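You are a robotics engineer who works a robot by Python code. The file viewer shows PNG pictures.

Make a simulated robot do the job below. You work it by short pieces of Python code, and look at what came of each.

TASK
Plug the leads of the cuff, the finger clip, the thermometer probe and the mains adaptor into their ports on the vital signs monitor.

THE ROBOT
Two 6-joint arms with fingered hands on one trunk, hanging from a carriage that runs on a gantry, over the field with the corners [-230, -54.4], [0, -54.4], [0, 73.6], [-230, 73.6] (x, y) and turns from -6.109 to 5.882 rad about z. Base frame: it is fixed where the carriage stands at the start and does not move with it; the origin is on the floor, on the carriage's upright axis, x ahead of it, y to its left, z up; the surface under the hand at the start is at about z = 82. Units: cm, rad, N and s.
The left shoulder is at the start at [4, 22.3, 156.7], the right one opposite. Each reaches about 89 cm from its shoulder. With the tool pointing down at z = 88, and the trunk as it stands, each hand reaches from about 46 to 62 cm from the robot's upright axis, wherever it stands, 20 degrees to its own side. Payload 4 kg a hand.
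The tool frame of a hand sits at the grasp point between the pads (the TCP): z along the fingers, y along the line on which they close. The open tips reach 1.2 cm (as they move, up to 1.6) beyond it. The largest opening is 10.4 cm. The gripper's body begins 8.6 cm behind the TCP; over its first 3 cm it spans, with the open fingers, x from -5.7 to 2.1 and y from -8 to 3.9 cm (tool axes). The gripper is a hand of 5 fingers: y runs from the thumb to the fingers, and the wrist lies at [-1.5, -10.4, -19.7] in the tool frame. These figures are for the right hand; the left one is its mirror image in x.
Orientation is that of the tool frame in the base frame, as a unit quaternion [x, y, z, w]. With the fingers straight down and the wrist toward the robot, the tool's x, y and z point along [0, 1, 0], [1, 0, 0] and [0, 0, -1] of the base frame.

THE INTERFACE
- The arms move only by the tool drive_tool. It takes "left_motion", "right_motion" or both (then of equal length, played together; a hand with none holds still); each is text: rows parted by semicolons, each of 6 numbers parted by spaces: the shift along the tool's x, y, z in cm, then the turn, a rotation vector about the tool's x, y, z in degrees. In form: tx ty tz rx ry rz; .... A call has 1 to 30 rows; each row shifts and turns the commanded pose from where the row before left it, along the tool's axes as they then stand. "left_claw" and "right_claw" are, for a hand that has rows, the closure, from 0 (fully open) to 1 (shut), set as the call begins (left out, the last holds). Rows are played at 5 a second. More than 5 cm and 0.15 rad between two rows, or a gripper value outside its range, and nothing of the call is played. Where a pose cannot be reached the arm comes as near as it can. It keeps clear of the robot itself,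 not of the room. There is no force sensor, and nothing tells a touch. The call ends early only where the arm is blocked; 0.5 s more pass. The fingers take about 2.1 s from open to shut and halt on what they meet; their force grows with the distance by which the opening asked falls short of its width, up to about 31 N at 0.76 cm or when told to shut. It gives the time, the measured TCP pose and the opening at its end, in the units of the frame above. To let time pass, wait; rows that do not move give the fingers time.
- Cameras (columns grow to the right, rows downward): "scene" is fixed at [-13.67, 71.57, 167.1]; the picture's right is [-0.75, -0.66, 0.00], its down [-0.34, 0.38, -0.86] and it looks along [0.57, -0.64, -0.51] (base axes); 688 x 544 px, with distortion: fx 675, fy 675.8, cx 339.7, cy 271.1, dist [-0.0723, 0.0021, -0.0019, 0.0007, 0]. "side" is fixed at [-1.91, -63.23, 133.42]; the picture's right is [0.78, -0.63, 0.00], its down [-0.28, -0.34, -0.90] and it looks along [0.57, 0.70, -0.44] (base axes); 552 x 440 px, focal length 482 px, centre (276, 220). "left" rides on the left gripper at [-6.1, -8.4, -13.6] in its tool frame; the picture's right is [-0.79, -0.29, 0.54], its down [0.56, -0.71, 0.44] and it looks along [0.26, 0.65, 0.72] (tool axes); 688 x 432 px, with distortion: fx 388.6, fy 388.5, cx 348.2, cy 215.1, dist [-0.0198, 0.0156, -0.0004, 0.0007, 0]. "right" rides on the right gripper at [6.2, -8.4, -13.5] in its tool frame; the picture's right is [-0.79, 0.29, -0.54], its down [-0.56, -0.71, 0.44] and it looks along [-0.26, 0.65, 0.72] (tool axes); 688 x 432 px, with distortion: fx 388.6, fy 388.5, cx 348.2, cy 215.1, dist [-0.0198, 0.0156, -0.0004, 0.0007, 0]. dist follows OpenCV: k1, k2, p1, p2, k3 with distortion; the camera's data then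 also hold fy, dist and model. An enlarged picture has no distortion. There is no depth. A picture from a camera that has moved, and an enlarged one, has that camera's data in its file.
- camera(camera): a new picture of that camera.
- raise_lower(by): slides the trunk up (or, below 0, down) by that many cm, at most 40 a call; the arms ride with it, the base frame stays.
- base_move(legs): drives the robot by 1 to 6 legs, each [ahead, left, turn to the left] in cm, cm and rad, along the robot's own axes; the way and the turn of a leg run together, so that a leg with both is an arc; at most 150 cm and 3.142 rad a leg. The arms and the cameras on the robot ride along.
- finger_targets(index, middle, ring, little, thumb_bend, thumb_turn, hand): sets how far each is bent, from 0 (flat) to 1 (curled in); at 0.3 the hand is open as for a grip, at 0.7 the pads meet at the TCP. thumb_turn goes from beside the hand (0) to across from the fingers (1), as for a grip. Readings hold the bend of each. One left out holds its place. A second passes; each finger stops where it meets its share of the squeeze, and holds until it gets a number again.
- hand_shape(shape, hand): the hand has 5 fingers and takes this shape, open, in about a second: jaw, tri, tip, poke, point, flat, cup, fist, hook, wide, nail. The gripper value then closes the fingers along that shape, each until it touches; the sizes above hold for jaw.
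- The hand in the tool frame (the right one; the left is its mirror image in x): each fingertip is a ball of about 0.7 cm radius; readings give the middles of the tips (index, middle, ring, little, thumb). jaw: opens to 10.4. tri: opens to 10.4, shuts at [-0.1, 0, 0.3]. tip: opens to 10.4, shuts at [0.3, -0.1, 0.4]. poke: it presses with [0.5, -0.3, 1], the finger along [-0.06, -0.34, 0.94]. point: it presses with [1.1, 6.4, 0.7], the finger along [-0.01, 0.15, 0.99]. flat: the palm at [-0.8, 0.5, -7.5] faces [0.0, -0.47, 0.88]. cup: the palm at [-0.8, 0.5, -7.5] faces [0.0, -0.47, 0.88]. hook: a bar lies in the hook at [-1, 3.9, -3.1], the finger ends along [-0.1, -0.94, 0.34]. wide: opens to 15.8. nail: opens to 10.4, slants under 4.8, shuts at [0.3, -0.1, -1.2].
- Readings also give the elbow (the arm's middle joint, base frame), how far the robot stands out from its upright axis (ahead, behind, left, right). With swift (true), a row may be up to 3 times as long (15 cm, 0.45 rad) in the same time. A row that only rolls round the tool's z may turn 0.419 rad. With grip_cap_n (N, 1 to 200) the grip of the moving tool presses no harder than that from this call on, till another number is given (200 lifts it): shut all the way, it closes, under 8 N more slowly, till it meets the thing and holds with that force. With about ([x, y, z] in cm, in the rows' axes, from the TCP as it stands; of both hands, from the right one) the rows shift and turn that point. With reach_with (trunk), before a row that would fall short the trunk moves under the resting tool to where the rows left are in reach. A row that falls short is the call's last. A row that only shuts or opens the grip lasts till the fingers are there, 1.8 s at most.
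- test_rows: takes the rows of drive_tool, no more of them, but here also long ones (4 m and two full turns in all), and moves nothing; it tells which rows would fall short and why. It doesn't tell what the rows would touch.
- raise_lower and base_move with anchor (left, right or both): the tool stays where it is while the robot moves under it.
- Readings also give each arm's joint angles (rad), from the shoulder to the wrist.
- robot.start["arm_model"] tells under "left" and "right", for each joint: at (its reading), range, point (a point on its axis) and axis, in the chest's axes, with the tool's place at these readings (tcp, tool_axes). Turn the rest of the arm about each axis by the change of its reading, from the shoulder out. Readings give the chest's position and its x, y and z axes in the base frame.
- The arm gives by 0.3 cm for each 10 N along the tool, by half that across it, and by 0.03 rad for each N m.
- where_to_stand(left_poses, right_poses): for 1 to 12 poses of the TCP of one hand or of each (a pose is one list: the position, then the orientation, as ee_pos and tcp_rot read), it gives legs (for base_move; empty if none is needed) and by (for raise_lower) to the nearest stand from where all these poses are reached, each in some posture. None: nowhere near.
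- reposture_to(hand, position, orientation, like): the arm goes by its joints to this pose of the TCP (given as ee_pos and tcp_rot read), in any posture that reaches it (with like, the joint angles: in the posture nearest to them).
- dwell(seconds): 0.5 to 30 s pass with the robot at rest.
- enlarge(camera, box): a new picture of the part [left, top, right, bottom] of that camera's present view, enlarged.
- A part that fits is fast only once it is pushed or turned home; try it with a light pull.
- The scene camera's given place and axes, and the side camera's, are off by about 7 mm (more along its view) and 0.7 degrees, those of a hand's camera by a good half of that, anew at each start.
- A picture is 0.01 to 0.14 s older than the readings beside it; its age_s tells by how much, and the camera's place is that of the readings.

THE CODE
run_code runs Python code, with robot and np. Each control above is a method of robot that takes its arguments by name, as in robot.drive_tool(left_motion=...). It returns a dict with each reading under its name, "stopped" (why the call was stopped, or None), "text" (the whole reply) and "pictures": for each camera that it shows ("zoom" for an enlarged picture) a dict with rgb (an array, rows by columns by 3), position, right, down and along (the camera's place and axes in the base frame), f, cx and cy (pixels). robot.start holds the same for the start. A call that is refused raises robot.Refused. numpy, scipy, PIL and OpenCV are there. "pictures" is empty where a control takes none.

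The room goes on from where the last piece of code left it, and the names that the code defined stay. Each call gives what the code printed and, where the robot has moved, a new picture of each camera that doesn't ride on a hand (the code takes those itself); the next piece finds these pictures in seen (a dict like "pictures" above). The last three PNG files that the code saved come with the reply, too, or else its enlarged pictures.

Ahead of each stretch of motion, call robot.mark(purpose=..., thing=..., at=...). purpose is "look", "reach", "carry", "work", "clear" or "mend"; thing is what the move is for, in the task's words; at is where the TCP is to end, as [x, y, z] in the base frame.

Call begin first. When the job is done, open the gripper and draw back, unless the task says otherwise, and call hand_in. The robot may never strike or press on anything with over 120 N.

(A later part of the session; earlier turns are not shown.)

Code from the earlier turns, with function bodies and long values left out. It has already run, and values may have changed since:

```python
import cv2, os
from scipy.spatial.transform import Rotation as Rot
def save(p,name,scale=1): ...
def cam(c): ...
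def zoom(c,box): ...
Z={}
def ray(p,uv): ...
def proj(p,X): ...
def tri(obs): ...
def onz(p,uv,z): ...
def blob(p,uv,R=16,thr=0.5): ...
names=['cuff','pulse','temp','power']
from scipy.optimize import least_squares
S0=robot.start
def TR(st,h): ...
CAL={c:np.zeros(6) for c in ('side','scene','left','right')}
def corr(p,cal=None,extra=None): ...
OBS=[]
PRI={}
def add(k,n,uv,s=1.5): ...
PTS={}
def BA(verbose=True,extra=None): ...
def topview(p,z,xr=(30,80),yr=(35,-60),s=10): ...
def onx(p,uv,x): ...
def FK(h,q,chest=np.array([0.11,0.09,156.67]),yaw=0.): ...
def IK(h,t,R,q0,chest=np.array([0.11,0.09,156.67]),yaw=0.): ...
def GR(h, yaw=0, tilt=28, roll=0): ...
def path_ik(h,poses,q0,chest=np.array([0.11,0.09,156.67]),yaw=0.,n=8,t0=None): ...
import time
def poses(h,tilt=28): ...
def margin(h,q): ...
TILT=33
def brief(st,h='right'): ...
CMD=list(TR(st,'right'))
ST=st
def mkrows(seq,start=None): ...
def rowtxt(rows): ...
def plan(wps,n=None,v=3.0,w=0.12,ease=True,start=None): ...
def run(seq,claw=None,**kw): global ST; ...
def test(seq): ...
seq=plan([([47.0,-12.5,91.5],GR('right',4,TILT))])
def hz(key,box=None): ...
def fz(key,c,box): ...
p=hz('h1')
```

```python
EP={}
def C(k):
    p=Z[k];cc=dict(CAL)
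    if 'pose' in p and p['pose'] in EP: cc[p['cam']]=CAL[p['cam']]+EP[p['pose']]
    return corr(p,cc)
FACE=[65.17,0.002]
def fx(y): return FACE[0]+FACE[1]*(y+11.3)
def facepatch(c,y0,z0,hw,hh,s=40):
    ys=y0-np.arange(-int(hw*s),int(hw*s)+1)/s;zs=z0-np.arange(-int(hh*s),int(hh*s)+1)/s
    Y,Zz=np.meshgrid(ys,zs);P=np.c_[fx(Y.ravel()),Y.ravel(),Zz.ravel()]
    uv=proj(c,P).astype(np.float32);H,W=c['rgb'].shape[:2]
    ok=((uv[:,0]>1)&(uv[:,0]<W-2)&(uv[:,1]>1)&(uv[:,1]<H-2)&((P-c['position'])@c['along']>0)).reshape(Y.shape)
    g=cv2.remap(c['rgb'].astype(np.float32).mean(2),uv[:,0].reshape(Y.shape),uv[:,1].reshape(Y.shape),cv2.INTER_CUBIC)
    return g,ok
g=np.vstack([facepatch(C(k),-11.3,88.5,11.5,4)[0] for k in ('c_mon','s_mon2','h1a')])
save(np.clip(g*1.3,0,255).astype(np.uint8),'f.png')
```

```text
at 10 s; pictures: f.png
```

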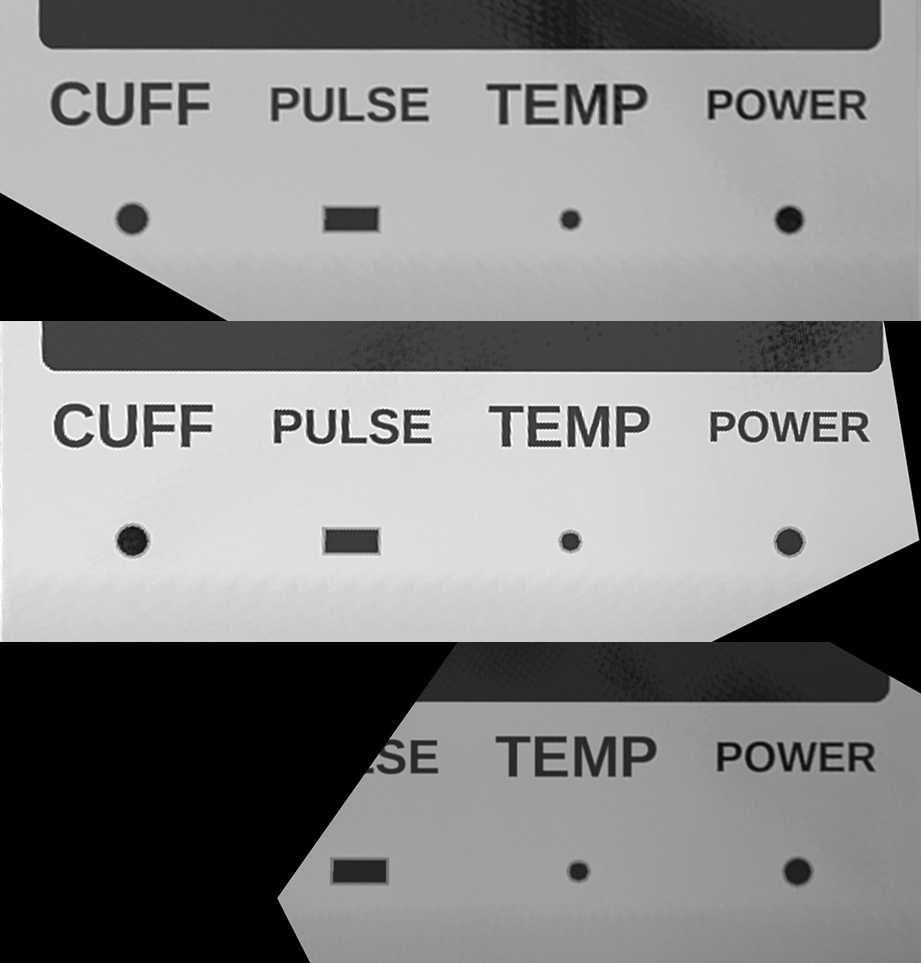

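```python
REF=C('s_mon2');REFFACE=list(FACE)
def px2yz(u,v): return -11.3-(u-460)/40, 88.5-(v-321-160)/40
FE={}
for n in names:
    y,z=PTS[n][1:];g,ok=facepatch(REF,y,z,1.0,0.7);bg=np.median(g);lo=g[26:31,38:43].mean();m=np.clip((bg-g)/(bg-lo),0,1);m[m<0.15]=0;m=np.minimum(m,0.35)
    yy,xx=np.mgrid[:g.shape[0],:g.shape[1]];cy=(m*yy).sum()/m.sum();cx=(m*xx).sum()/m.sum()
    FE[n]=(y-(cx-40)/40,z-(cy-28)/40,1.0 if n=='pulse' else 0.65,0.62)
for n,(u,v) in {'tCU':(90,426),'tFF':(178,426),'tPU':(305,426),'tSE':(402,426),'tTE':(527,426),'tMP':(612,426),'tPO':(740,426),'tER':(842,426)}.items():
    FE[n]=(*px2yz(u,v),0.9,0.7)
FE['cBL']=(*px2yz(48,364),0.5,0.5)
TPL={n:facepatch(REF,*FE[n])[0] for n in FE}
for n in FE:
    if n not in names: PTS[n]=np.array([fx(FE[n][0])+0.03,FE[n][0],FE[n][1]])
def match(k,sr=0.6,thr=0.85,sig=None,only=None,doadd=True,c=None):
    c=c or C(k);out={}
    for n,(y,z,hw,hh) in FE.items():
        if only and n not in only: continue
        Xc=PTS[n];y,z=Xc[1],Xc[2]
        if (Xc-c['position'])@c['along']<3: continue
        g,ok=facepatch(c,y,z,hw+sr,hh+sr);T=TPL[n]
        if ok.mean()<0.5: continue
        m=cv2.matchTemplate(cv2.GaussianBlur(g,(0,0),1.2),cv2.GaussianBlur(T,(0,0),1.2),cv2.TM_CCOEFF_NORMED)
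        j,i=np.unravel_index(np.nanargmax(m),m.shape)
        if m[j,i]<thr or j in(0,m.shape[0]-1) or i in(0,m.shape[1]-1) or not ok[j:j+T.shape[0],i:i+T.shape[1]].all(): continue
        di=0.5*(m[j,i-1]-m[j,i+1])/(m[j,i-1]-2*m[j,i]+m[j,i+1]);dj=0.5*(m[j-1,i]-m[j+1,i])/(m[j-1,i]-2*m[j,i]+m[j+1,i])
        yy=y-(i+di-(m.shape[1]-1)/2)/40;zz=z-(j+dj-(m.shape[0]-1)/2)/40
        uv=proj(c,[fx(yy),yy,zz]);out[n]=uv
        if doadd:
            OBS[:]=[o for o in OBS if not(o[0]==k and o[1]==n)];add(k,n,uv,sig or max(0.25,0.00022*c['f']))
    print(k,'matched',list(out));return out
OBS[:]=[o for o in OBS if o[1] not in names and not o[1].startswith('scr')]
for k in ('r_ports','r_b','R0'): Z[k]['pose']='p0r'
for k in ('l_a','l_b','L0'): Z[k]['pose']='p0l'
for k in ('s_ports','c_ports','r_ports','l_a','c_mon','s_mon2','h1a'): match(k)
# fingertips: the same reading error as the camera of that pose
TIPOBS=[]  # (pic, tool point, uv, sigma)
for o in list(OBS):
    if o[0] in('R0','L0'):
        h='right' if o[0]=='R0' else 'left';OBS.remove(o) if False else None
        t,R=TR(S0,h);TIPOBS.append((o[0],PRI[o[1]][0],o[2],3))
OBS[:]=[o for o in OBS if o[0] not in('R0','L0')]
t,R=TR(ST,'right');TIPOBS.append(('h1c',t+R@np.array(ST['right_fingertips'][0]),np.array([296,236.]),6))
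print(proj(C('h1c'),t+R@np.array(ST['right_fingertips'][0])),Z['h1c']['f'])
def BA(verbose=True,extra=None):
    cams=list(CAL);pn=sorted({o[1] for o in OBS})
    for n in pn:
        if n not in PTS:
            PTS[n]=PRI[n][0].copy() if n in PRI else tri([(C(k),uv) for k,m,uv,s in OBS if m==n])[0]
    keys=sorted({o[0] for o in OBS});poses=sorted({Z[k]['pose'] for k in keys if 'pose' in Z[k]})
    by={k:[o for o in OBS if o[0]==k] for k in keys}
    x0=np.r_[np.concatenate([CAL[c] for c in cams]),np.concatenate([PTS[n] for n in pn]),np.concatenate([EP.get(p,np.zeros(6)) for p in poses]),FACE]
    def unp(x):
        cal={c:x[6*i:6*i+6] for i,c in enumerate(cams)};o=6*len(cams)
        P={n:x[o+3*i:o+3*i+3] for i,n in enumerate(pn)};o+=3*len(pn)
        return cal,P,{n:x[o+6*i:o+6*i+6] for i,n in enumerate(poses)}
    def res(x,det=False):
        cal,P,E=unp(x);out=[];D=[]
        for k in keys:
            cc=dict(cal)
            if 'pose' in Z[k]: cc[Z[k]['cam']]=cal[Z[k]['cam']]+E[Z[k]['pose']]
            r=np.atleast_2d(proj(corr(Z[k],cc),np.array([P[o[1]] for o in by[k]])))-np.array([o[2] for o in by[k]])
            out.append((r/np.array([o[3] for o in by[k]])[:,None]).ravel())
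            if det: D+=[(k,o[1],rr,o[3]) for o,rr in zip(by[k],r)]
        for k,X,uv,s in TIPOBS:
            r=proj(corr(Z[k],cal),X)-uv;out.append(r/s)
            if det: D.append((k,'tip',r,s))
        if det: return D
        for c in cams: out.append(cal[c]/(np.r_[.45,.45,.7,[.008]*3] if c in('side','scene') else np.r_[.25,.25,.35,[.005]*3]))
        for n in E: out.append(E[n]/np.r_[[.07]*3,[.002]*3])
        for n in PRI:
            if n in P: out.append((P[n]-PRI[n][0])/PRI[n][1])
        pp=np.array([P[n] for n in names])
        out.append((pp[1:,2]-pp[0,2])/0.01);out.append(((pp[2:]-2*pp[1:-1]+pp[:-2])/0.01).ravel())
        out.append(np.array([(P[n][0]-x[-2]-x[-1]*(P[n][1]+11.3)-(0 if n in names else 0.03))/0.012 for n in FE if n in P]))
        if extra: out.append(extra(P))
        return np.concatenate(out)
    s=least_squares(res,x0,loss='soft_l1',f_scale=2.0,x_scale='jac',max_nfev=25)
    cal,P,E=unp(s.x);CAL.update({c:cal[c].copy() for c in cams});PTS.update({n:P[n].copy() for n in P});EP.update({n:E[n].copy() for n in E});FACE[:]=s.x[-2:]
    if verbose:
        for c in cams: print(c,CAL[c][:3],np.degrees(CAL[c][3:]))
        for n in E: print(' ',n,E[n][:3],np.degrees(E[n][3:]))
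        for k,n,r,sg in res(s.x,True):
            if np.abs(r).max()>2*sg: print('  res',k,n,r)
        print('cost',s.cost,len(OBS),'face',FACE)
        for n in names: print(n,PTS[n])
t0=time.time();BA();print(time.time()-t0)
```

```text
s_ports matched ['cuff', 'pulse', 'temp', 'power', 'tCU', 'tFF', 'tPU', 'tSE', 'tTE', 'tMP', 'tPO', 'tER', 'cBL']
c_ports matched ['cuff', 'pulse', 'temp', 'power', 'tCU', 'tFF', 'tPU', 'tSE', 'tTE', 'tMP', 'tPO', 'tER', 'cBL']
r_ports matched ['cuff', 'pulse', 'temp', 'power', 'tCU', 'tFF', 'tPU', 'tSE', 'tTE', 'tMP', 'tPO', 'tER', 'cBL']
l_a matched ['cuff', 'tCU', 'tFF', 'cBL']
c_mon matched ['cuff', 'pulse', 'temp', 'power', 'tCU', 'tFF', 'tPU', 'tSE', 'tTE', 'tMP', 'tPO', 'tER', 'cBL']
s_mon2 matched ['cuff', 'pulse', 'temp', 'power', 'tCU', 'tFF', 'tPU', 'tSE', 'tTE', 'tMP', 'tPO', 'tER', 'cBL']
h1a matched ['pulse', 'temp', 'power', 'tTE', 'tMP', 'tPO', 'tER']
[315.18  253.079] 1679.5
side [-0.219  0.284  0.246] [-0.178  0.035 -0.137]
scene [-0.286  0.021  0.15 ] [-0.231 -0.208  0.169]
left [-0.048  0.334 -0.264] [-0.165 -0.185 -0.026]
right [ 0.049 -0.153 -0.501] [0.022 0.118 0.219]
  p0l [ 0.015  0.023 -0.007] [-0.027 -0.009 -0.003]
  p0r [-0.033  0.005  0.021] [-0.016  0.018  0.016]
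  p10.2 [-0.032 -0.055 -0.033] [ 0.048 -0.054  0.03 ]
  res h1c tip [12.878  6.563]
cost 15.78967758940722 115 face [np.float64(65.12254919883242), np.float64(0.003444649071345131)]
cuff [65.147 -3.127 86.971]
pulse [65.129 -8.614 86.971]
temp [ 65.111 -14.105  86.971]
power [ 65.092 -19.597  86.97 ]
12.574572563171387
at 10 s; pictures: none, as the robot has not moved
```

```python
from scipy.spatial import ConvexHull
from scipy.ndimage import map_coordinates
def ring(x,r,n,ph=0): 
    a=ph+np.arange(n)*2*np.pi/n;return np.c_[np.full(n,x),r*np.cos(a),r*np.sin(a)]
def rect(x,w,h): return np.array([[x,sy*w/2,sz*h/2] for sy in(1,-1) for sz in(1,-1)])
def parts(kind,d):
    if kind=='round':
        D,Lb,Lt,Dt,Lp,Dp,ch=d;k=1/np.cos(np.pi/8)
        return [np.r_[ring(0,Dp/2,32),ring(Lp-ch,Dp/2,32),ring(Lp,Dp/2-ch*0.7,32)],
                np.r_[ring(0,k*D/2,8,np.pi/8),ring(-Lb,k*D/2,8,np.pi/8),ring(-Lb-Lt,k*Dt/2,8,np.pi/8)]]
    W,H,Lb,Lp,Wp,Hp,ch=d;b=0.08
    return [np.r_[rect(0,Wp,Hp),rect(Lp-ch,Wp,Hp),rect(Lp,Wp-1.4*ch,Hp-1.4*ch)],
            np.concatenate([np.r_[rect(x,W-2*b,H-2*b),rect(x+sg*b,W,H-2*b),rect(x+sg*b,W-2*b,H)] for x,sg in((0,-1),(-Lb,1))])]
def PR(p): return Rot.from_euler('ZYX',p[3:6],degrees=True).as_matrix()  # yaw, pitch(+ = tip down), roll
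def world(kind,d,p): return [v@PR(p).T+p[:3] for v in parts(kind,d)]
def contour(c,kind,d,p,step=4):
    V=world(kind,d,p);U=[proj(c,v) for v in V];H=[ConvexHull(u).vertices for u in U];S=[]
    for a in (0,1):
        other=U[1-a][H[1-a]].astype(np.float32);h=H[a]
        for i,j in zip(h,np.roll(h,-1)):
            e=U[a][j]-U[a][i];L=np.linalg.norm(e)
            if L<0.5: continue
            m=max(1,int(L/step));nrm=np.array([e[1],-e[0]])/L
            for s in (np.arange(m)+.5)/m:
                uv=U[a][i]+s*e
                if a==0 and cv2.pointPolygonTest(other,(float(uv[0]),float(uv[1])),True)>-3: continue
                S.append((a,i,j,s,uv,nrm,min(1,L/step)))
    return S
def fitplug(views,kind,d,p,freed=(),freep=range(6),prior=None,rng=(8,5,3,3),masks={},verbose=True,minG=3):
    d=np.array(d,float);p=np.array(p,float);freed=list(freed);freep=list(freep);d0=d.copy()
    ims={k:cv2.GaussianBlur(Z[k]['rgb'].astype(np.float32),(0,0),1.0) for k in views};cs={k:(views[k] if isinstance(views,dict) else C(k)) for k in views}
    for R_ in rng:
        data=[]
        for k in views:
            im=ims[k];Hh,Ww=im.shape[:2];rows=[]
            for a,i,j,s,uv,n,w in contour(cs[k],kind,d,p):
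                if not(R_+2<uv[0]<Ww-R_-2 and R_+2<uv[1]<Hh-R_-2): continue
                if any(cv2.pointPolygonTest(np.array(m,np.float32),(float(uv[0]),float(uv[1])),False)>=0 for m in masks.get(k,[])): continue
                ts=np.arange(-R_-.5,R_+1,0.5);xy=uv+ts[:,None]*n
                pr=np.stack([map_coordinates(im[...,ch],[xy[:,1],xy[:,0]],order=1) for ch in range(3)],1)
                if a==1 and kind!='x':
                    pr=np.c_[pr*0.5,1.5*(pr[:,0]-pr[:,1]),1.5*(pr[:,2]-pr[:,1])]
                g=np.linalg.norm(pr[2:]-pr[:-2],axis=1);gw=g*np.exp(-0.5*(ts[1:-1]/(R_*1.0))**2);b=np.argmax(gw)
                if g[b]<minG or b in(0,len(g)-1): continue
                den=g[b-1]-2*g[b]+g[b+1];off=np.clip(0.5*(g[b-1]-g[b+1])/den,-1,1)*0.5 if den<0 else 0
                rows.append((a,i,j,s,uv+(ts[b+1]+off)*n,n,np.sqrt(w)))
            if rows: data.append((k,rows))
        def res(x):
            pp=p.copy();dd=d.copy();pp[freep]=x[:len(freep)];dd[freed]=x[len(freep):];V=world(kind,dd,pp);out=[]
            for k,rows in data:
                X=np.array([V[a][i]*(1-s)+V[a][j]*s for a,i,j,s,*_ in rows])
                out.append(((proj(cs[k],X)-np.array([r[4] for r in rows]))*np.array([r[5] for r in rows])).sum(1)*np.array([r[6] for r in rows]))
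            out.append((dd-d0)/0.15)
            if prior: out.append(prior(pp,dd))
            return np.concatenate(out)
        s=least_squares(res,np.r_[p[freep],d[freed]],loss='soft_l1',f_scale=0.8,x_scale='jac')
        p[freep]=s.x[:len(freep)];d[freed]=s.x[len(freep):]
    if verbose: print('pose',p,'dims',d,'med res %.2f'%np.median(np.abs(s.fun)),[(k,len(r)) for k,r in data])
    return p,d
def overlay(k,kind,d,p,sc=3,pad=25,c=None,marks=()):
    c=c or C(k);U=[proj(c,v) for v in world(kind,d,p)];al=np.concatenate(U+[np.atleast_2d(proj(c,m)) for m in marks]);H,W=c['rgb'].shape[:2]
    x0,y0=np.maximum(al.min(0)-pad,0).astype(int);x1,y1=np.minimum(al.max(0)+pad,[W,H]).astype(int)
    im=np.ascontiguousarray(cv2.resize(c['rgb'][y0:y1,x0:x1],None,fx=sc,fy=sc,interpolation=cv2.INTER_CUBIC))
    for a,i,j,s,uv,n,w in contour(c,kind,d,p,step=3):
        cv2.circle(im,tuple(np.round((uv-[x0,y0]+.5)*sc-.5).astype(int).tolist()),1,(255,255,0),-1)
    for m in marks: cv2.drawMarker(im,tuple(np.round((proj(c,m)-[x0,y0]+.5)*sc-.5).astype(int).tolist()),(255,0,0),0,12)
    return im
def tile(ims,W=1400):
    rows=[];cur=[];w=0
    for im in ims:
        if cur and w+im.shape[1]>W: rows.append(cur);cur=[];w=0
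        cur.append(im);w+=im.shape[1]
    rows.append(cur);out=[];Wm=max(sum(i.shape[1] for i in r) for r in rows)
    for r in rows:
        h=max(i.shape[0] for i in r);x=np.hstack([np.pad(i,((0,h-i.shape[0]),(0,0),(0,0))) for i in r]);out.append(np.pad(x,((0,0),(0,Wm-x.shape[1]),(0,0))))
    return np.vstack(out)
PL={'blue':['round',[1.6,2.8,1.1,0.6,2.9,0.635,0.12],[48.6,-14.5,82.8,4,0,0],['s_p2','c_p2']],
'purple':['usb',[1.6,1.2,2.7,1.0,1.2,0.45,0.1],[49.0,-9.85,82.65,-31,0,0],['s_p2','c_p2','s_p1']],
'orange':['round',[1.2,2.8,1.1,0.55,1.2,0.35,0.1],[58.75,2.8,82.6,4,0,0],['s_p1','c_p1','l_b']],
'black':['round',[1.3,2.8,1.1,0.55,0.85,0.55,0.12],[52.0,-1.27,82.65,-4,0,0],['s_p1','c_p1']]}
ims=[]
for n,(kind,d,p,v) in PL.items():
    print(n);p,d=fitplug(v,kind,d,p,freed=range(7),freep=range(5),rng=(8,6,4,3,2));PL[n][1]=d;PL[n][2]=p
    ims+=[overlay(k,kind,d,p,sc=2.5,pad=12) for k in v]
save(tile(ims),'o.png')
```

```text
blue
pose [ 48.337 -14.578  82.824   3.961   0.094   0.   ] dims [1.552 2.644 0.896 0.64  3.005 0.628 0.198] med res 0.20 [('s_p2', 115), ('c_p2', 112)]
purple
pose [ 49.142 -10.004  82.579 -29.89   -0.838   0.   ] dims [1.614 1.31  2.679 0.931 1.165 0.46  0.124] med res 0.45 [('s_p2', 85), ('c_p2', 74), ('s_p1', 87)]
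orange
pose [58.582  2.806 82.666  4.044  1.21   0.   ] dims [1.134 2.792 1.018 0.369 1.33  0.341 0.115] med res 0.40 [('s_p1', 77), ('c_p1', 87), ('l_b', 109)]
black
pose [51.759 -1.315 82.524 -4.882 -0.913  0.   ] dims [1.434 2.681 0.782 0.951 0.876 0.669 0.069] med res 0.73 [('s_p1', 76), ('c_p1', 81)]
at 10 s; pictures: o.png
```

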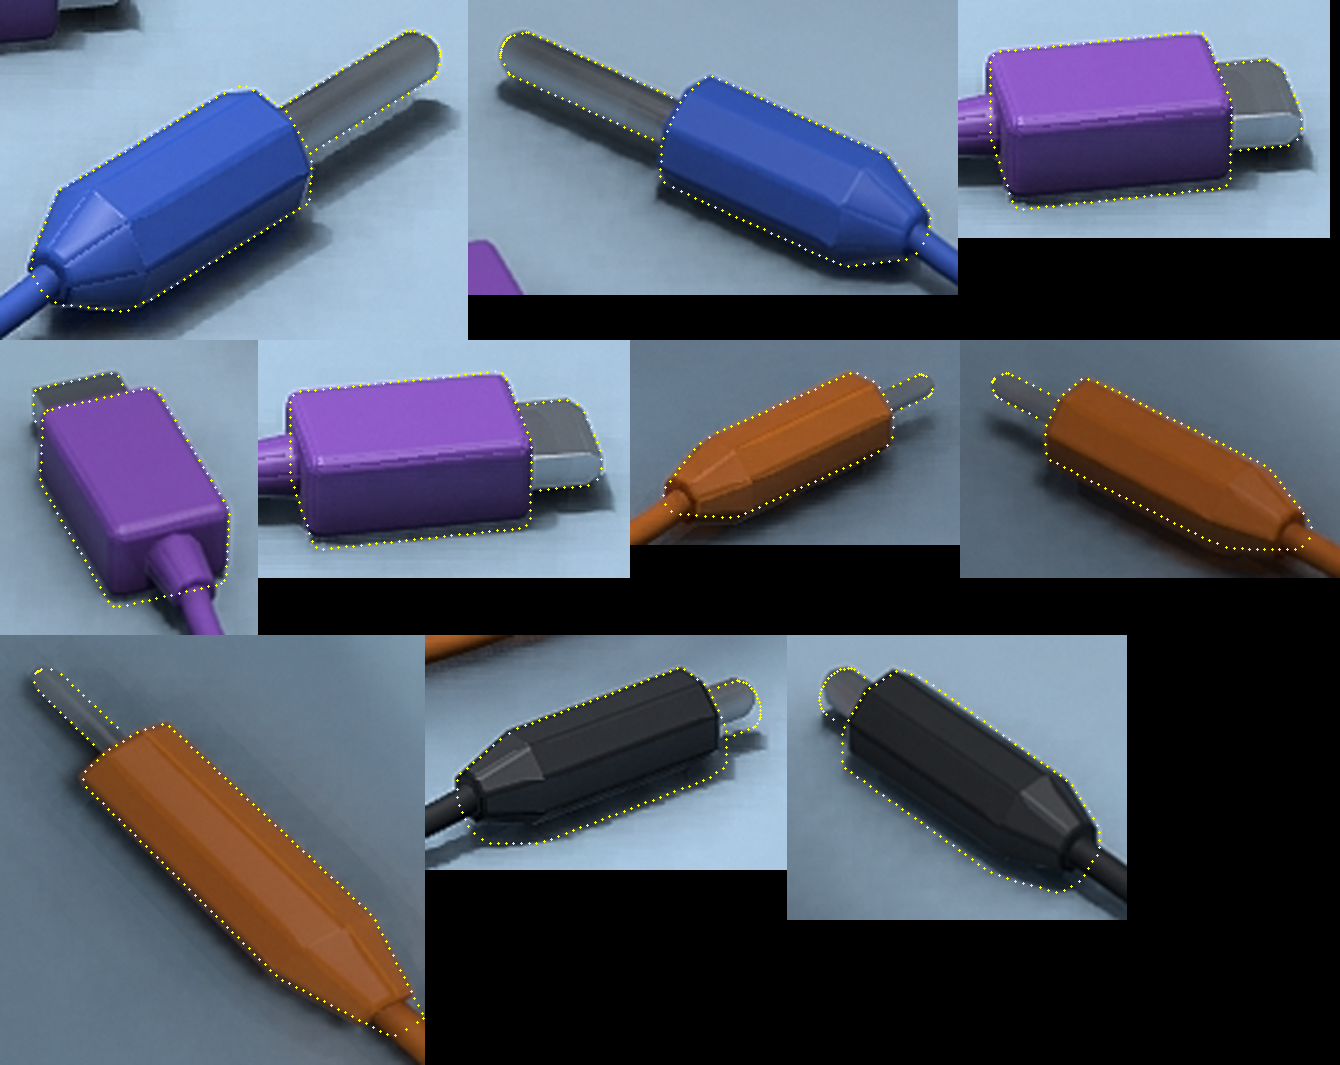

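```python
def pinchframe(ti,tt):
    ti=np.array(ti,float);tt=np.array(tt,float);y=(ti-tt)/np.linalg.norm(ti-tt);z=np.array([0,0,1.])-y*y[2];z/=np.linalg.norm(z)
    return (ti+tt)/2,np.c_[np.cross(y,z),y,z]
def tips_for(w): return [np.interp(w,[0,3.06],[0.6,0.67]),np.interp(w,[0,3.06],[0.65,2.07]),0.39],[0,np.interp(w,[0,3.06],[-0.8,-2.33]),0.27]
def grasp_pose(center,yaw,w,tilt=None):
    m,Rp=pinchframe(*tips_for(w));R=GR('right',yaw,tilt or TILT)@Rp.T
    return np.array(center)-R@m,R
def sync(g=0.7,gr=0.6):
    t,R=TR(ST,'right');CMD[0]=CMD[0]+g*(t-CMD[0]);CMD[1]=Rot.from_rotvec(gr*Rot.from_matrix(R@CMD[1].T).as_rotvec()).as_matrix()@CMD[1]
sync(0.85)
kind,d,p,_=PL['blue']
ctr=p[:3]+PR(p)@[-1.7,0,0];ctr[2]=82.9
tg,Rg=grasp_pose(ctr,p[3],1.45);print(ctr,tg)
seq=plan([(tg+[0,0,3.2],Rg),(tg,Rg)],n=8)
test(seq)
robot.mark(purpose='reach',thing="the cuff's plug",at=tg.round(1).tolist())
st=run(seq)
hz('h2');hz('h2b',[225,215,405,345]);fz('s_h2','side',[265,255,357,328])
save(Z['h2'],'r.png',1.3);save(tile([overlay('h2b',kind,d,p,sc=1.5,pad=150),overlay('s_h2',kind,d,p,sc=2,pad=70)]),'o.png')
```

```text
[ 46.641 -14.696  82.9  ] [ 46.185 -14.744  82.997]
every row is in reach
right fingertips at the last pose, as now bent (base frame): [[46.7, -16.9, 82.8], [42.9, -14.2, 86.3], [41.2, -13.6, 86.2], [39.6, -13.1, 85.8], [46.7, -12.4, 82.8]]
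t 12.2 stopped None pos [46.16, -14.68, 82.99] q [0.956, -0.073, 0.284, -0.023] w 3.12 tips [0.67, 2.07, 0.37] [0.0, -2.33, 0.23] bend [0.6, 0.93, 0.95, 0.96, 0.58, 1.0] j [-0.194, 0.318, 0.0, 1.567, -0.461, -1.187, 2.349] chest [-2.69, 27.35, 136.78]
  read-cmd [-0.025  0.064 -0.007] [ 0.045 -0.027  0.552]
at 12 s; pictures: scene, side, r.png, o.png
```

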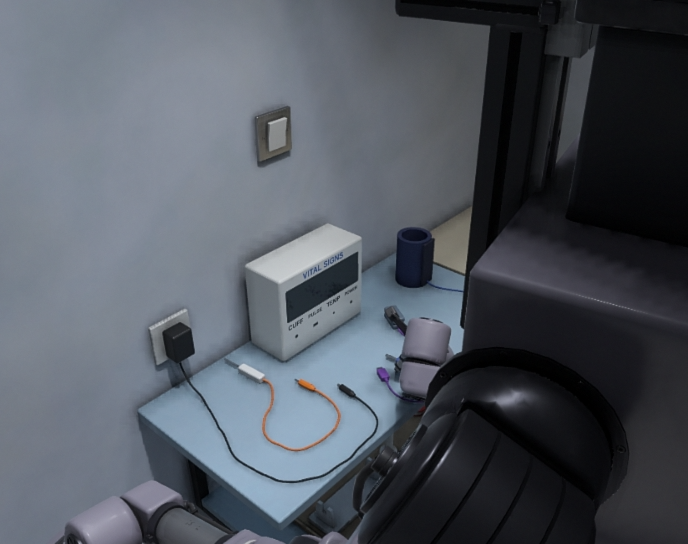

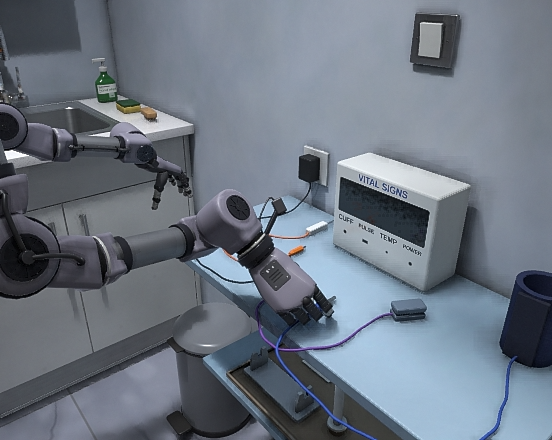

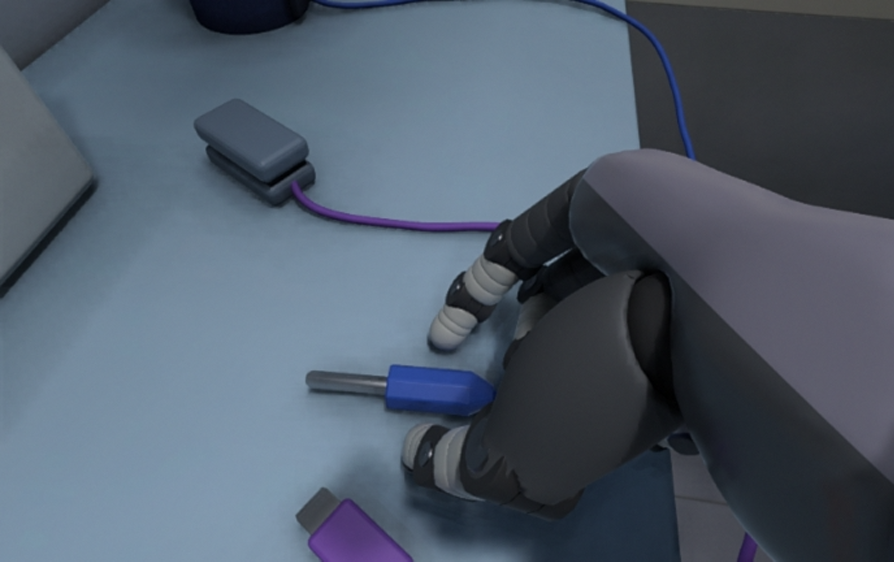

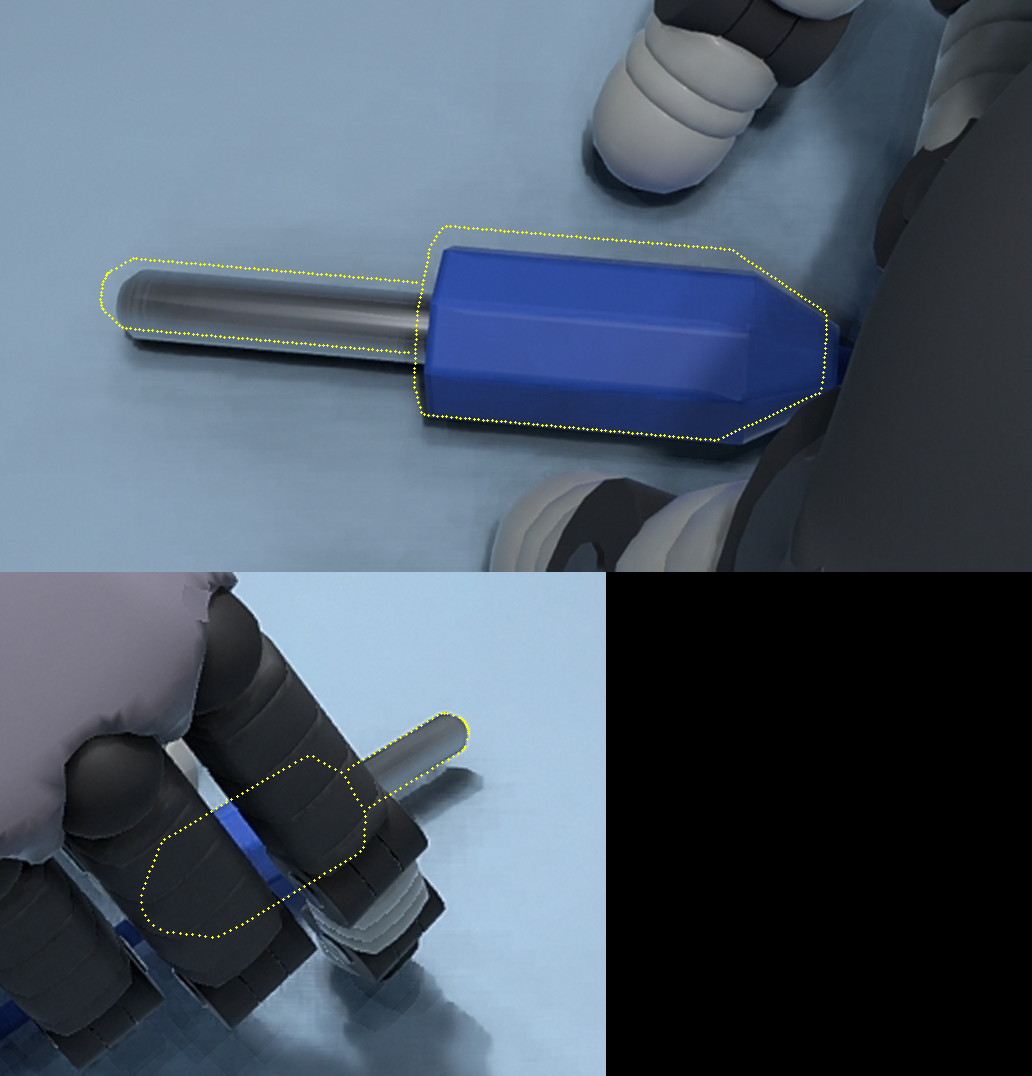

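```python
p2=p.copy();p2[:2]+=[-0.1,0.13]
ph,dh=fitplug(['h2b'],kind,d,p2,freed=range(7),freep=[0,1,3],rng=(10,6,4,3,2))
ph1,_=fitplug(['h1b'],kind,dh,p,freep=[0,1],rng=(10,6,4,3),masks={'h1b':[[(335,0),(688,0),(688,433),(300,433),(300,160)]]})
pf,df=fitplug(['s_p2','c_p2'],kind,dh,p,freep=range(5),rng=(4,3,2))
save(tile([overlay('h2b',kind,dh,ph,sc=2,pad=20),overlay('h1b',kind,dh,ph1,sc=2,pad=20),overlay('s_p2',kind,dh,pf,sc=3,pad=20),overlay('c_p2',kind,dh,pf,sc=3,pad=20)]),'o.png')
```

```text
pose [ 48.24  -14.484  82.824   3.745   0.094   0.   ] dims [1.399 2.76  0.805 0.631 2.919 0.62  0.163] med res 0.10 [('h2b', 279)]
pose [ 48.445 -14.523  82.824   3.961   0.094   0.   ] dims [1.399 2.76  0.805 0.631 2.919 0.62  0.163] med res 0.05 [('h1b', 42)]
pose [ 48.389 -14.576  82.88    3.993   1.608   0.   ] dims [1.399 2.76  0.805 0.631 2.919 0.62  0.163] med res 0.45 [('s_p2', 102), ('c_p2', 109)]
at 12 s; pictures: o.png
```

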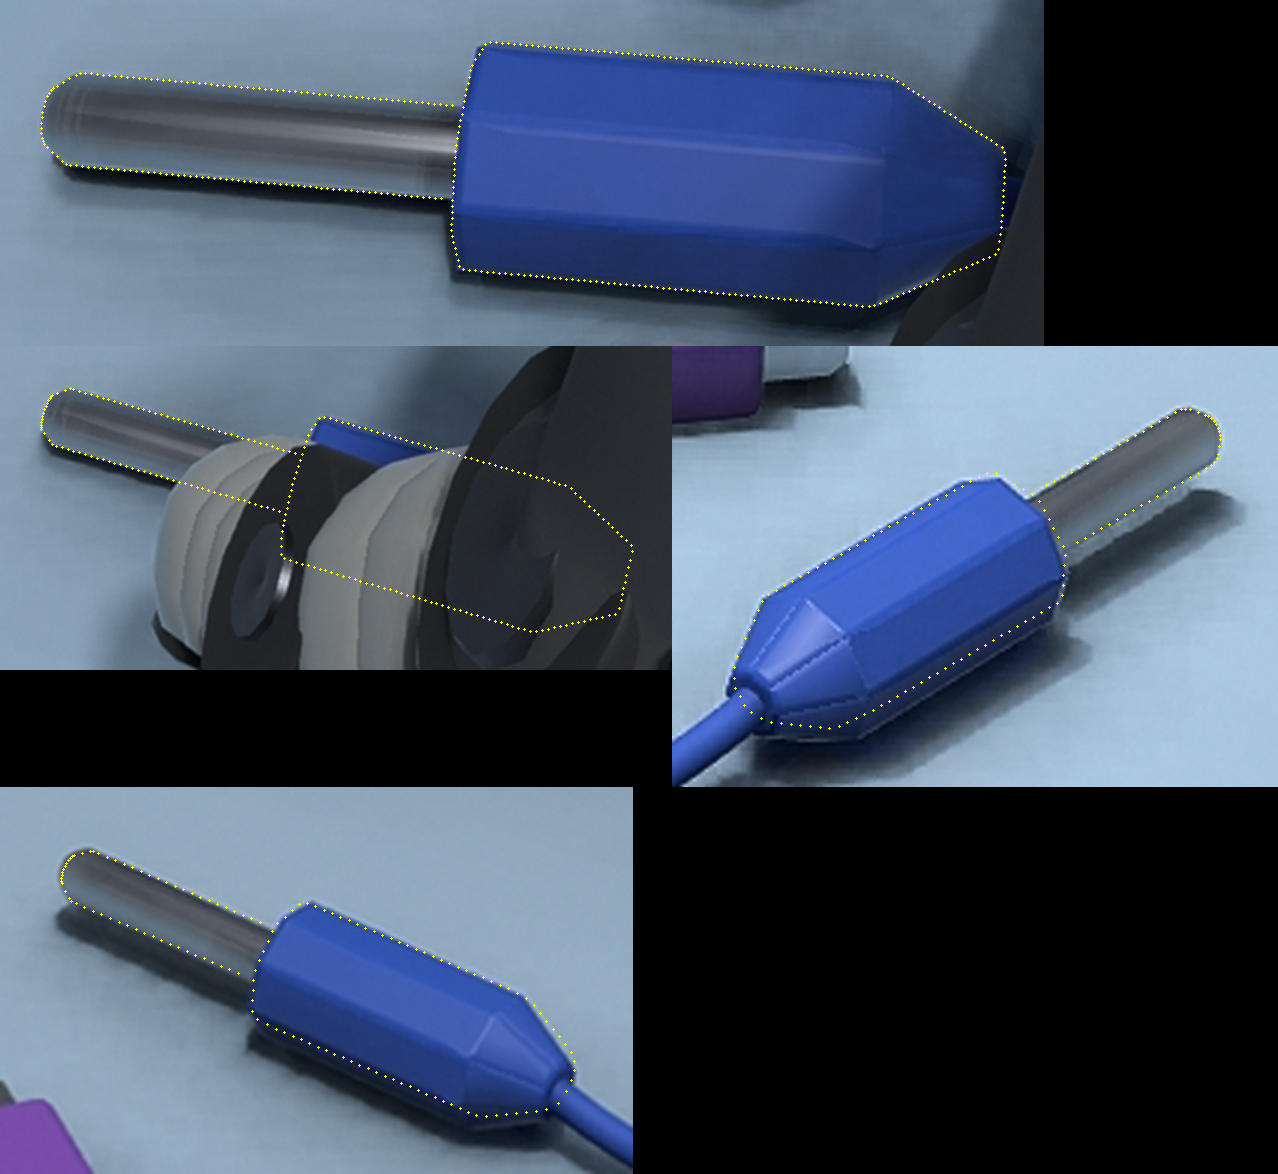

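```python
p3=p.copy();p3[5]=22.5;d3=np.array([1.48,2.76,0.81,0.63,2.92,0.63,0.165])
pf,df=fitplug(['s_p2','c_p2'],kind,d3,p3,freed=range(7),freep=range(6),rng=(4,3,2))
p2=pf.copy();p2[:2]+=[-0.1,0.1]
ph,dh=fitplug(['h2b'],kind,df,p2,freed=range(7),freep=[0,1,3],rng=(8,4,3,2))
ph,_=fitplug(['h2b'],kind,df,ph,freep=[0,1,2,3],rng=(4,3,2))
save(tile([overlay('h2b',kind,df,ph,sc=2,pad=20),overlay('s_p2',kind,df,pf,sc=3,pad=20),overlay('c_p2',kind,df,pf,sc=3,pad=20)]),'o.png')
```

```text
pose [ 48.376 -14.575  82.823   3.946   0.1    16.191] dims [1.465 2.857 0.771 0.571 2.97  0.629 0.205] med res 0.21 [('s_p2', 116), ('c_p2', 114)]
pose [ 48.233 -14.49   82.823   3.913   0.1    16.191] dims [1.473 2.768 0.851 0.564 2.924 0.621 0.155] med res 0.15 [('h2b', 280)]
pose [ 48.258 -14.538  82.711   3.847   0.1    16.191] dims [1.465 2.857 0.771 0.571 2.97  0.629 0.205] med res 0.32 [('h2b', 277)]
at 12 s; pictures: o.png
```

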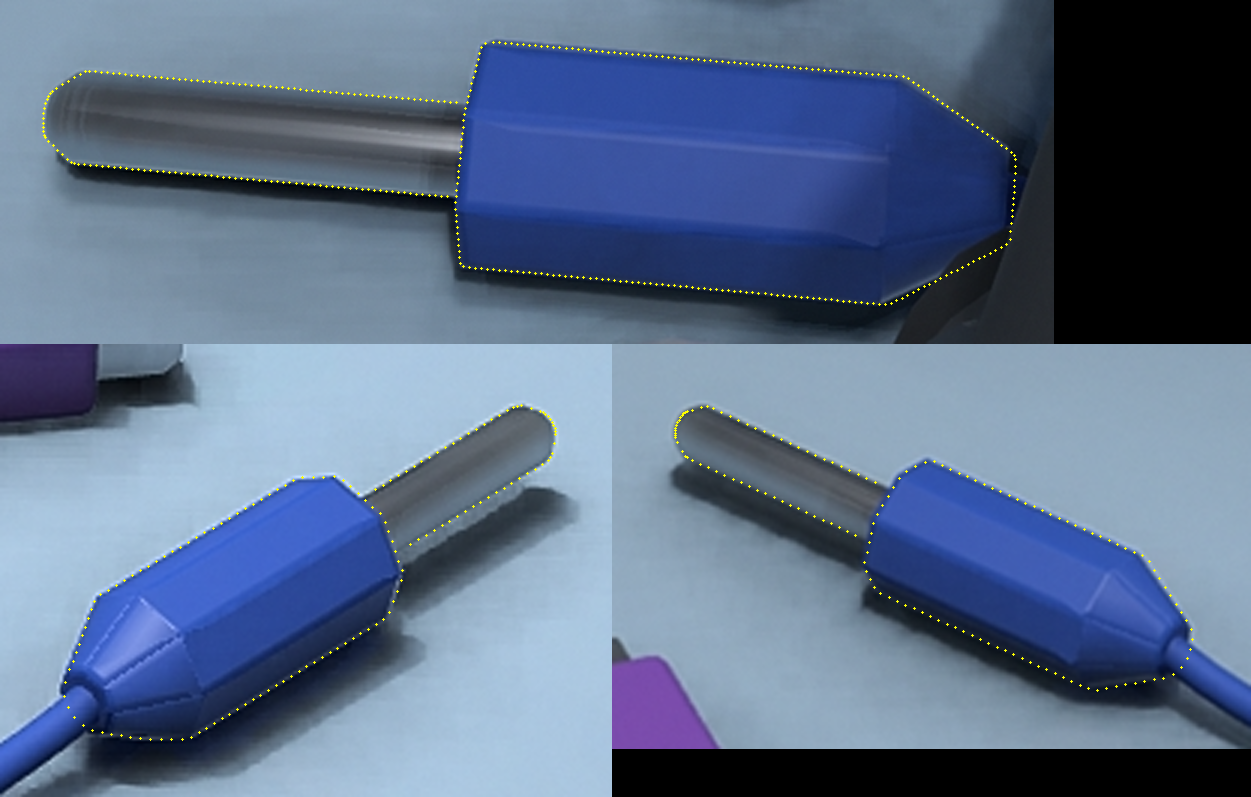

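```python
PL['blue'][1]=np.array([1.47,2.8,0.83,0.57,2.96,0.63,0.17]);d=PL['blue'][1]
pf,_=fitplug(['s_p2','c_p2'],kind,d,pf,rng=(3,2));PL['blue'][2]=pf
def tipof(kind,d,p): return p[:3]+PR(p)@[d[4] if kind=='round' else d[3],0,0]
ph,_=fitplug(['h2b'],kind,d,ph,freep=[0,1,2,3],rng=(3,2))
ph1,_=fitplug(['h1b'],kind,d,pf,freep=[0,1],rng=(8,6,4,3),masks={'h1b':[[(335,0),(688,0),(688,433),(300,433),(300,160)]]})
OBS[:]=[o for o in OBS if o[1] not in('b_tip','b_tail','o_tip','o_tail','k_tip','k_tail')]
for k,pp,s in(('s_p2',pf,0.6),('c_p2',pf,0.6),('h2b',ph,1.0)):
    add(k,'b0tip',proj(C(k),tipof(kind,d,pp)),s);add(k,'b0back',proj(C(k),pp[:3]+PR(pp)@[-2.8,0,0]),s*1.5)
add('h1b','b0tip',proj(C('h1b'),tipof(kind,d,ph1)),1.0)
BA()
robot.mark(purpose='reach',thing="the cuff's plug",at=CMD[0].round(1).tolist())
st=run([tuple(CMD)],claw=1.0)
hz('h3b',[225,215,405,345]);fz('s_h3','side',[265,255,357,328])
save(tile([overlay('h3b',kind,d,pf,sc=1.5,pad=150),overlay('s_h3',kind,d,pf,sc=2,pad=70)]),'o.png')
```

```text
pose [ 48.366 -14.577  82.825   3.989   0.141  11.807] dims [1.47 2.8  0.83 0.57 2.96 0.63 0.17] med res 0.25 [('s_p2', 116), ('c_p2', 115)]
pose [ 48.251 -14.532  82.725   3.863   0.1    16.191] dims [1.47 2.8  0.83 0.57 2.96 0.63 0.17] med res 0.31 [('h2b', 276)]
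pose [ 48.404 -14.528  82.825   3.989   0.141  11.807] dims [1.47 2.8  0.83 0.57 2.96 0.63 0.17] med res 0.09 [('h1b', 42)]
side [-0.245  0.277  0.226] [-0.182  0.031 -0.106]
scene [-0.41   0.131  0.146] [-0.197 -0.15   0.22 ]
left [-0.066  0.352 -0.278] [-0.151 -0.173  0.018]
right [ 0.029 -0.199 -0.546] [-0.048  0.126  0.187]
  p0l [ 0.009  0.028 -0.008] [-0.029 -0.012  0.003]
  p0r [-0.028  0.007  0.025] [-0.02   0.022  0.05 ]
  p10.2 [ 0.008 -0.045 -0.031] [ 0.032 -0.015 -0.014]
  p12.2 [-0.06  -0.033 -0.005] [ 0.026 -0.051  0.006]
  res h1c tip [14.416  8.147]
cost 16.683447536175272 107 face [np.float64(65.09662806003243), np.float64(0.0041149439036429845)]
cuff [65.127 -3.109 86.959]
pulse [65.104 -8.598 86.958]
temp [ 65.082 -14.092  86.958]
power [ 65.06  -19.588  86.957]
t 12.9 stopped None pos [46.29, -14.58, 83.05] q [0.955, -0.074, 0.285, -0.025] w 1.98 tips [0.69, 1.49, 0.45] [0.09, -2.01, 0.22] bend [0.64, 0.93, 0.95, 0.96, 0.61, 1.0] j [-0.195, 0.318, 0.0, 1.573, -0.457, -1.189, 2.349] chest [-2.7, 27.37, 136.78]
  read-cmd [0.105 0.164 0.053] [ 0.29  -0.185  0.497]
at 13 s; pictures: scene, side, o.png
```

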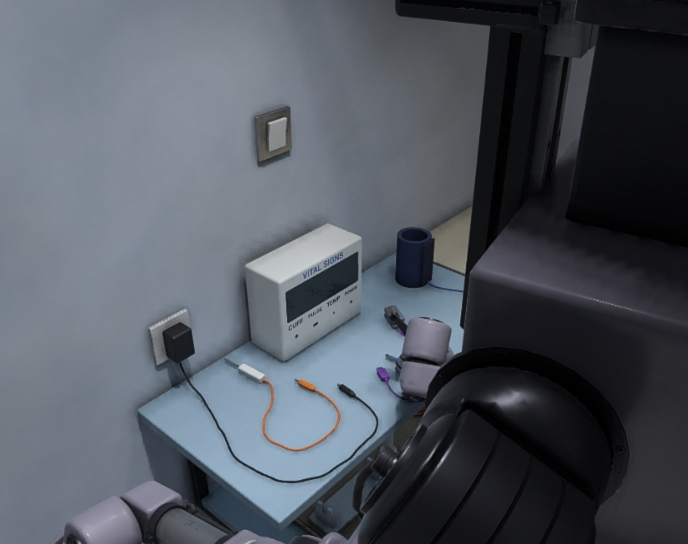

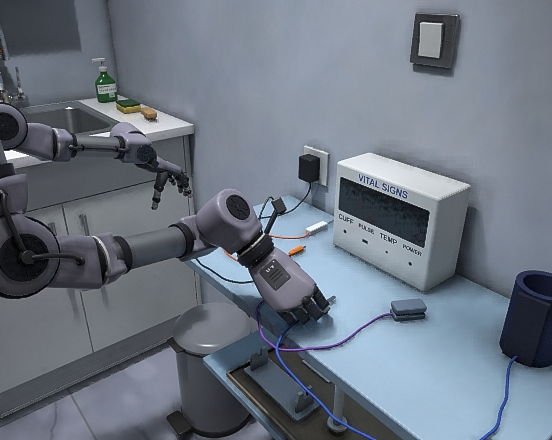

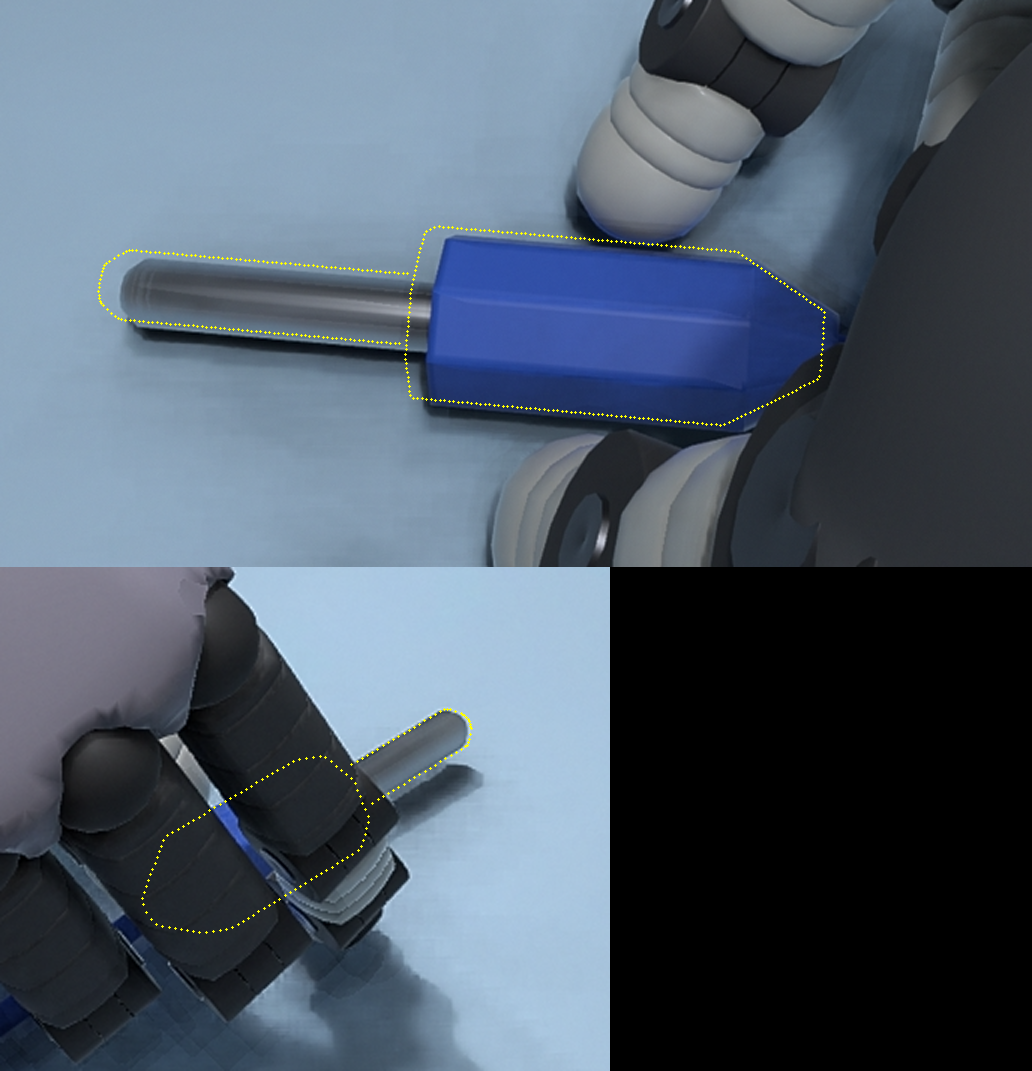

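```python
r=robot.camera(camera='right');print(r.keys());print(r['text'][:900])
hz('h3b',[225,215,405,345]);fz('s_h3','side',[265,255,357,328])
save(tile([overlay('h3b',kind,d,pf,sc=1.5,pad=150),overlay('s_h3',kind,d,pf,sc=2,pad=70)]),'o.png')
```

```text
dict_keys(['stopped', 'text', 'taken', 'pictures'])
taken
at 13 s; pictures: o.png
```

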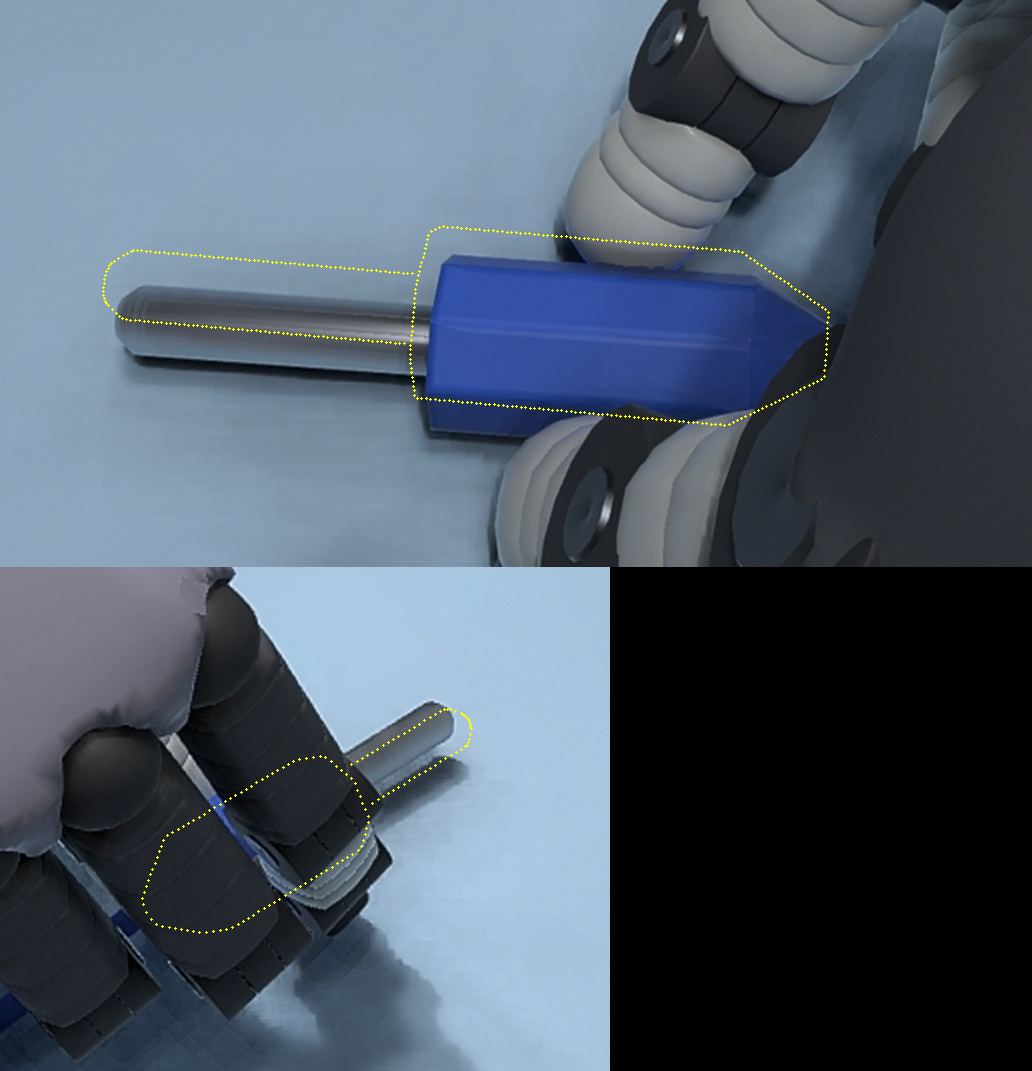

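```python
hz('h3b',[225,215,405,345]);fz('s_h3','side',[265,255,357,328])
pg=pf.copy();pg[:2]+=[-0.1,0.3]
MH={'h3b':[[(330,262),(560,215),(688,200),(688,433),(320,433)]]}
pg,_=fitplug(['h3b'],kind,d,pg,freep=[0,1,3,5],rng=(12,8,4,3,2),masks=MH)
save(overlay('h3b',kind,d,pg,sc=2,pad=40),'o.png')
def cam2tool(p,st=None):
    # tool pose that belongs to this picture
    M=np.c_[p['right'],p['down'],p['along']];R=M@CAMR.T;return np.array(p['position'])-R@CAMT,R
acc=[]
for k in ('h1','h2','R0'):
    t,R=TR(Z[k].get('st',S0),'right');acc.append((R.T@(Z[k]['position']-t),R.T@np.c_[Z[k]['right'],Z[k]['down'],Z[k]['along']]))
CAMT=np.mean([a[0] for a in acc],0);CAMR=Rot.from_matrix([a[1] for a in acc]).mean().as_matrix();print([a[0] for a in acc])
t,R=cam2tool(Z['h3b']);print('tool',t,t-CMD[0],np.degrees(Rot.from_matrix(R@CMD[1].T).as_rotvec()))
HOLD=(R.T@(tipof(kind,d,pg)-t),R.T@PR(pg)[:,0]);print(HOLD)
def aim(tip,yaw=0,pitch=0,Rnear=None):
    Rn=CMD[1] if Rnear is None else Rnear
    a=Rn@HOLD[1];b=PR([0,0,0,yaw,pitch,0])[:,0];ax=np.cross(a,b)
    R=Rot.from_rotvec(ax/max(np.linalg.norm(ax),1e-9)*np.arcsin(np.linalg.norm(ax))).as_matrix()@Rn
    return np.array(tip)-R@HOLD[0],R
tip0=CMD[0]+CMD[1]@HOLD[0];print(tip0)
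wps=[aim(tip0+[0.8,0,3.0],3),aim([59.5,-12.5,87.6],2),aim([62.8,-7.5,87.3],0),aim([63.4,-3.11,86.96],-0.2)]
seq=plan(wps,v=2.0);print(len(seq),wps[-1][0]);test(seq)
```

```text
pose [ 48.167 -14.304  82.825   5.046   0.141   9.557] dims [1.47 2.8  0.83 0.57 2.96 0.63 0.17] med res 0.25 [('h3b', 191)]
[array([  6.397,  -8.452, -13.538]), array([  6.233,  -8.302, -13.571]), array([  6.182,  -8.541, -13.59 ])]
tool [ 46.057 -14.723  83.033] [-0.128  0.021  0.035] [ 0.376 -0.153  0.583]
(array([ 3.962, -1.287,  2.957]), array([ 0.809, -0.212,  0.549]))
[ 51.25  -14.118  82.764]
13 [58.3   -3.322 87.164]
every row is in reach
right fingertips at the last pose, as now bent (base frame): [[58.8, -4.4, 87.0], [55.0, -2.4, 90.5], [53.3, -1.7, 90.3], [51.8, -1.1, 90.0], [59.0, -1.5, 86.9]]
at 13 s; pictures: scene, side, o.png
```

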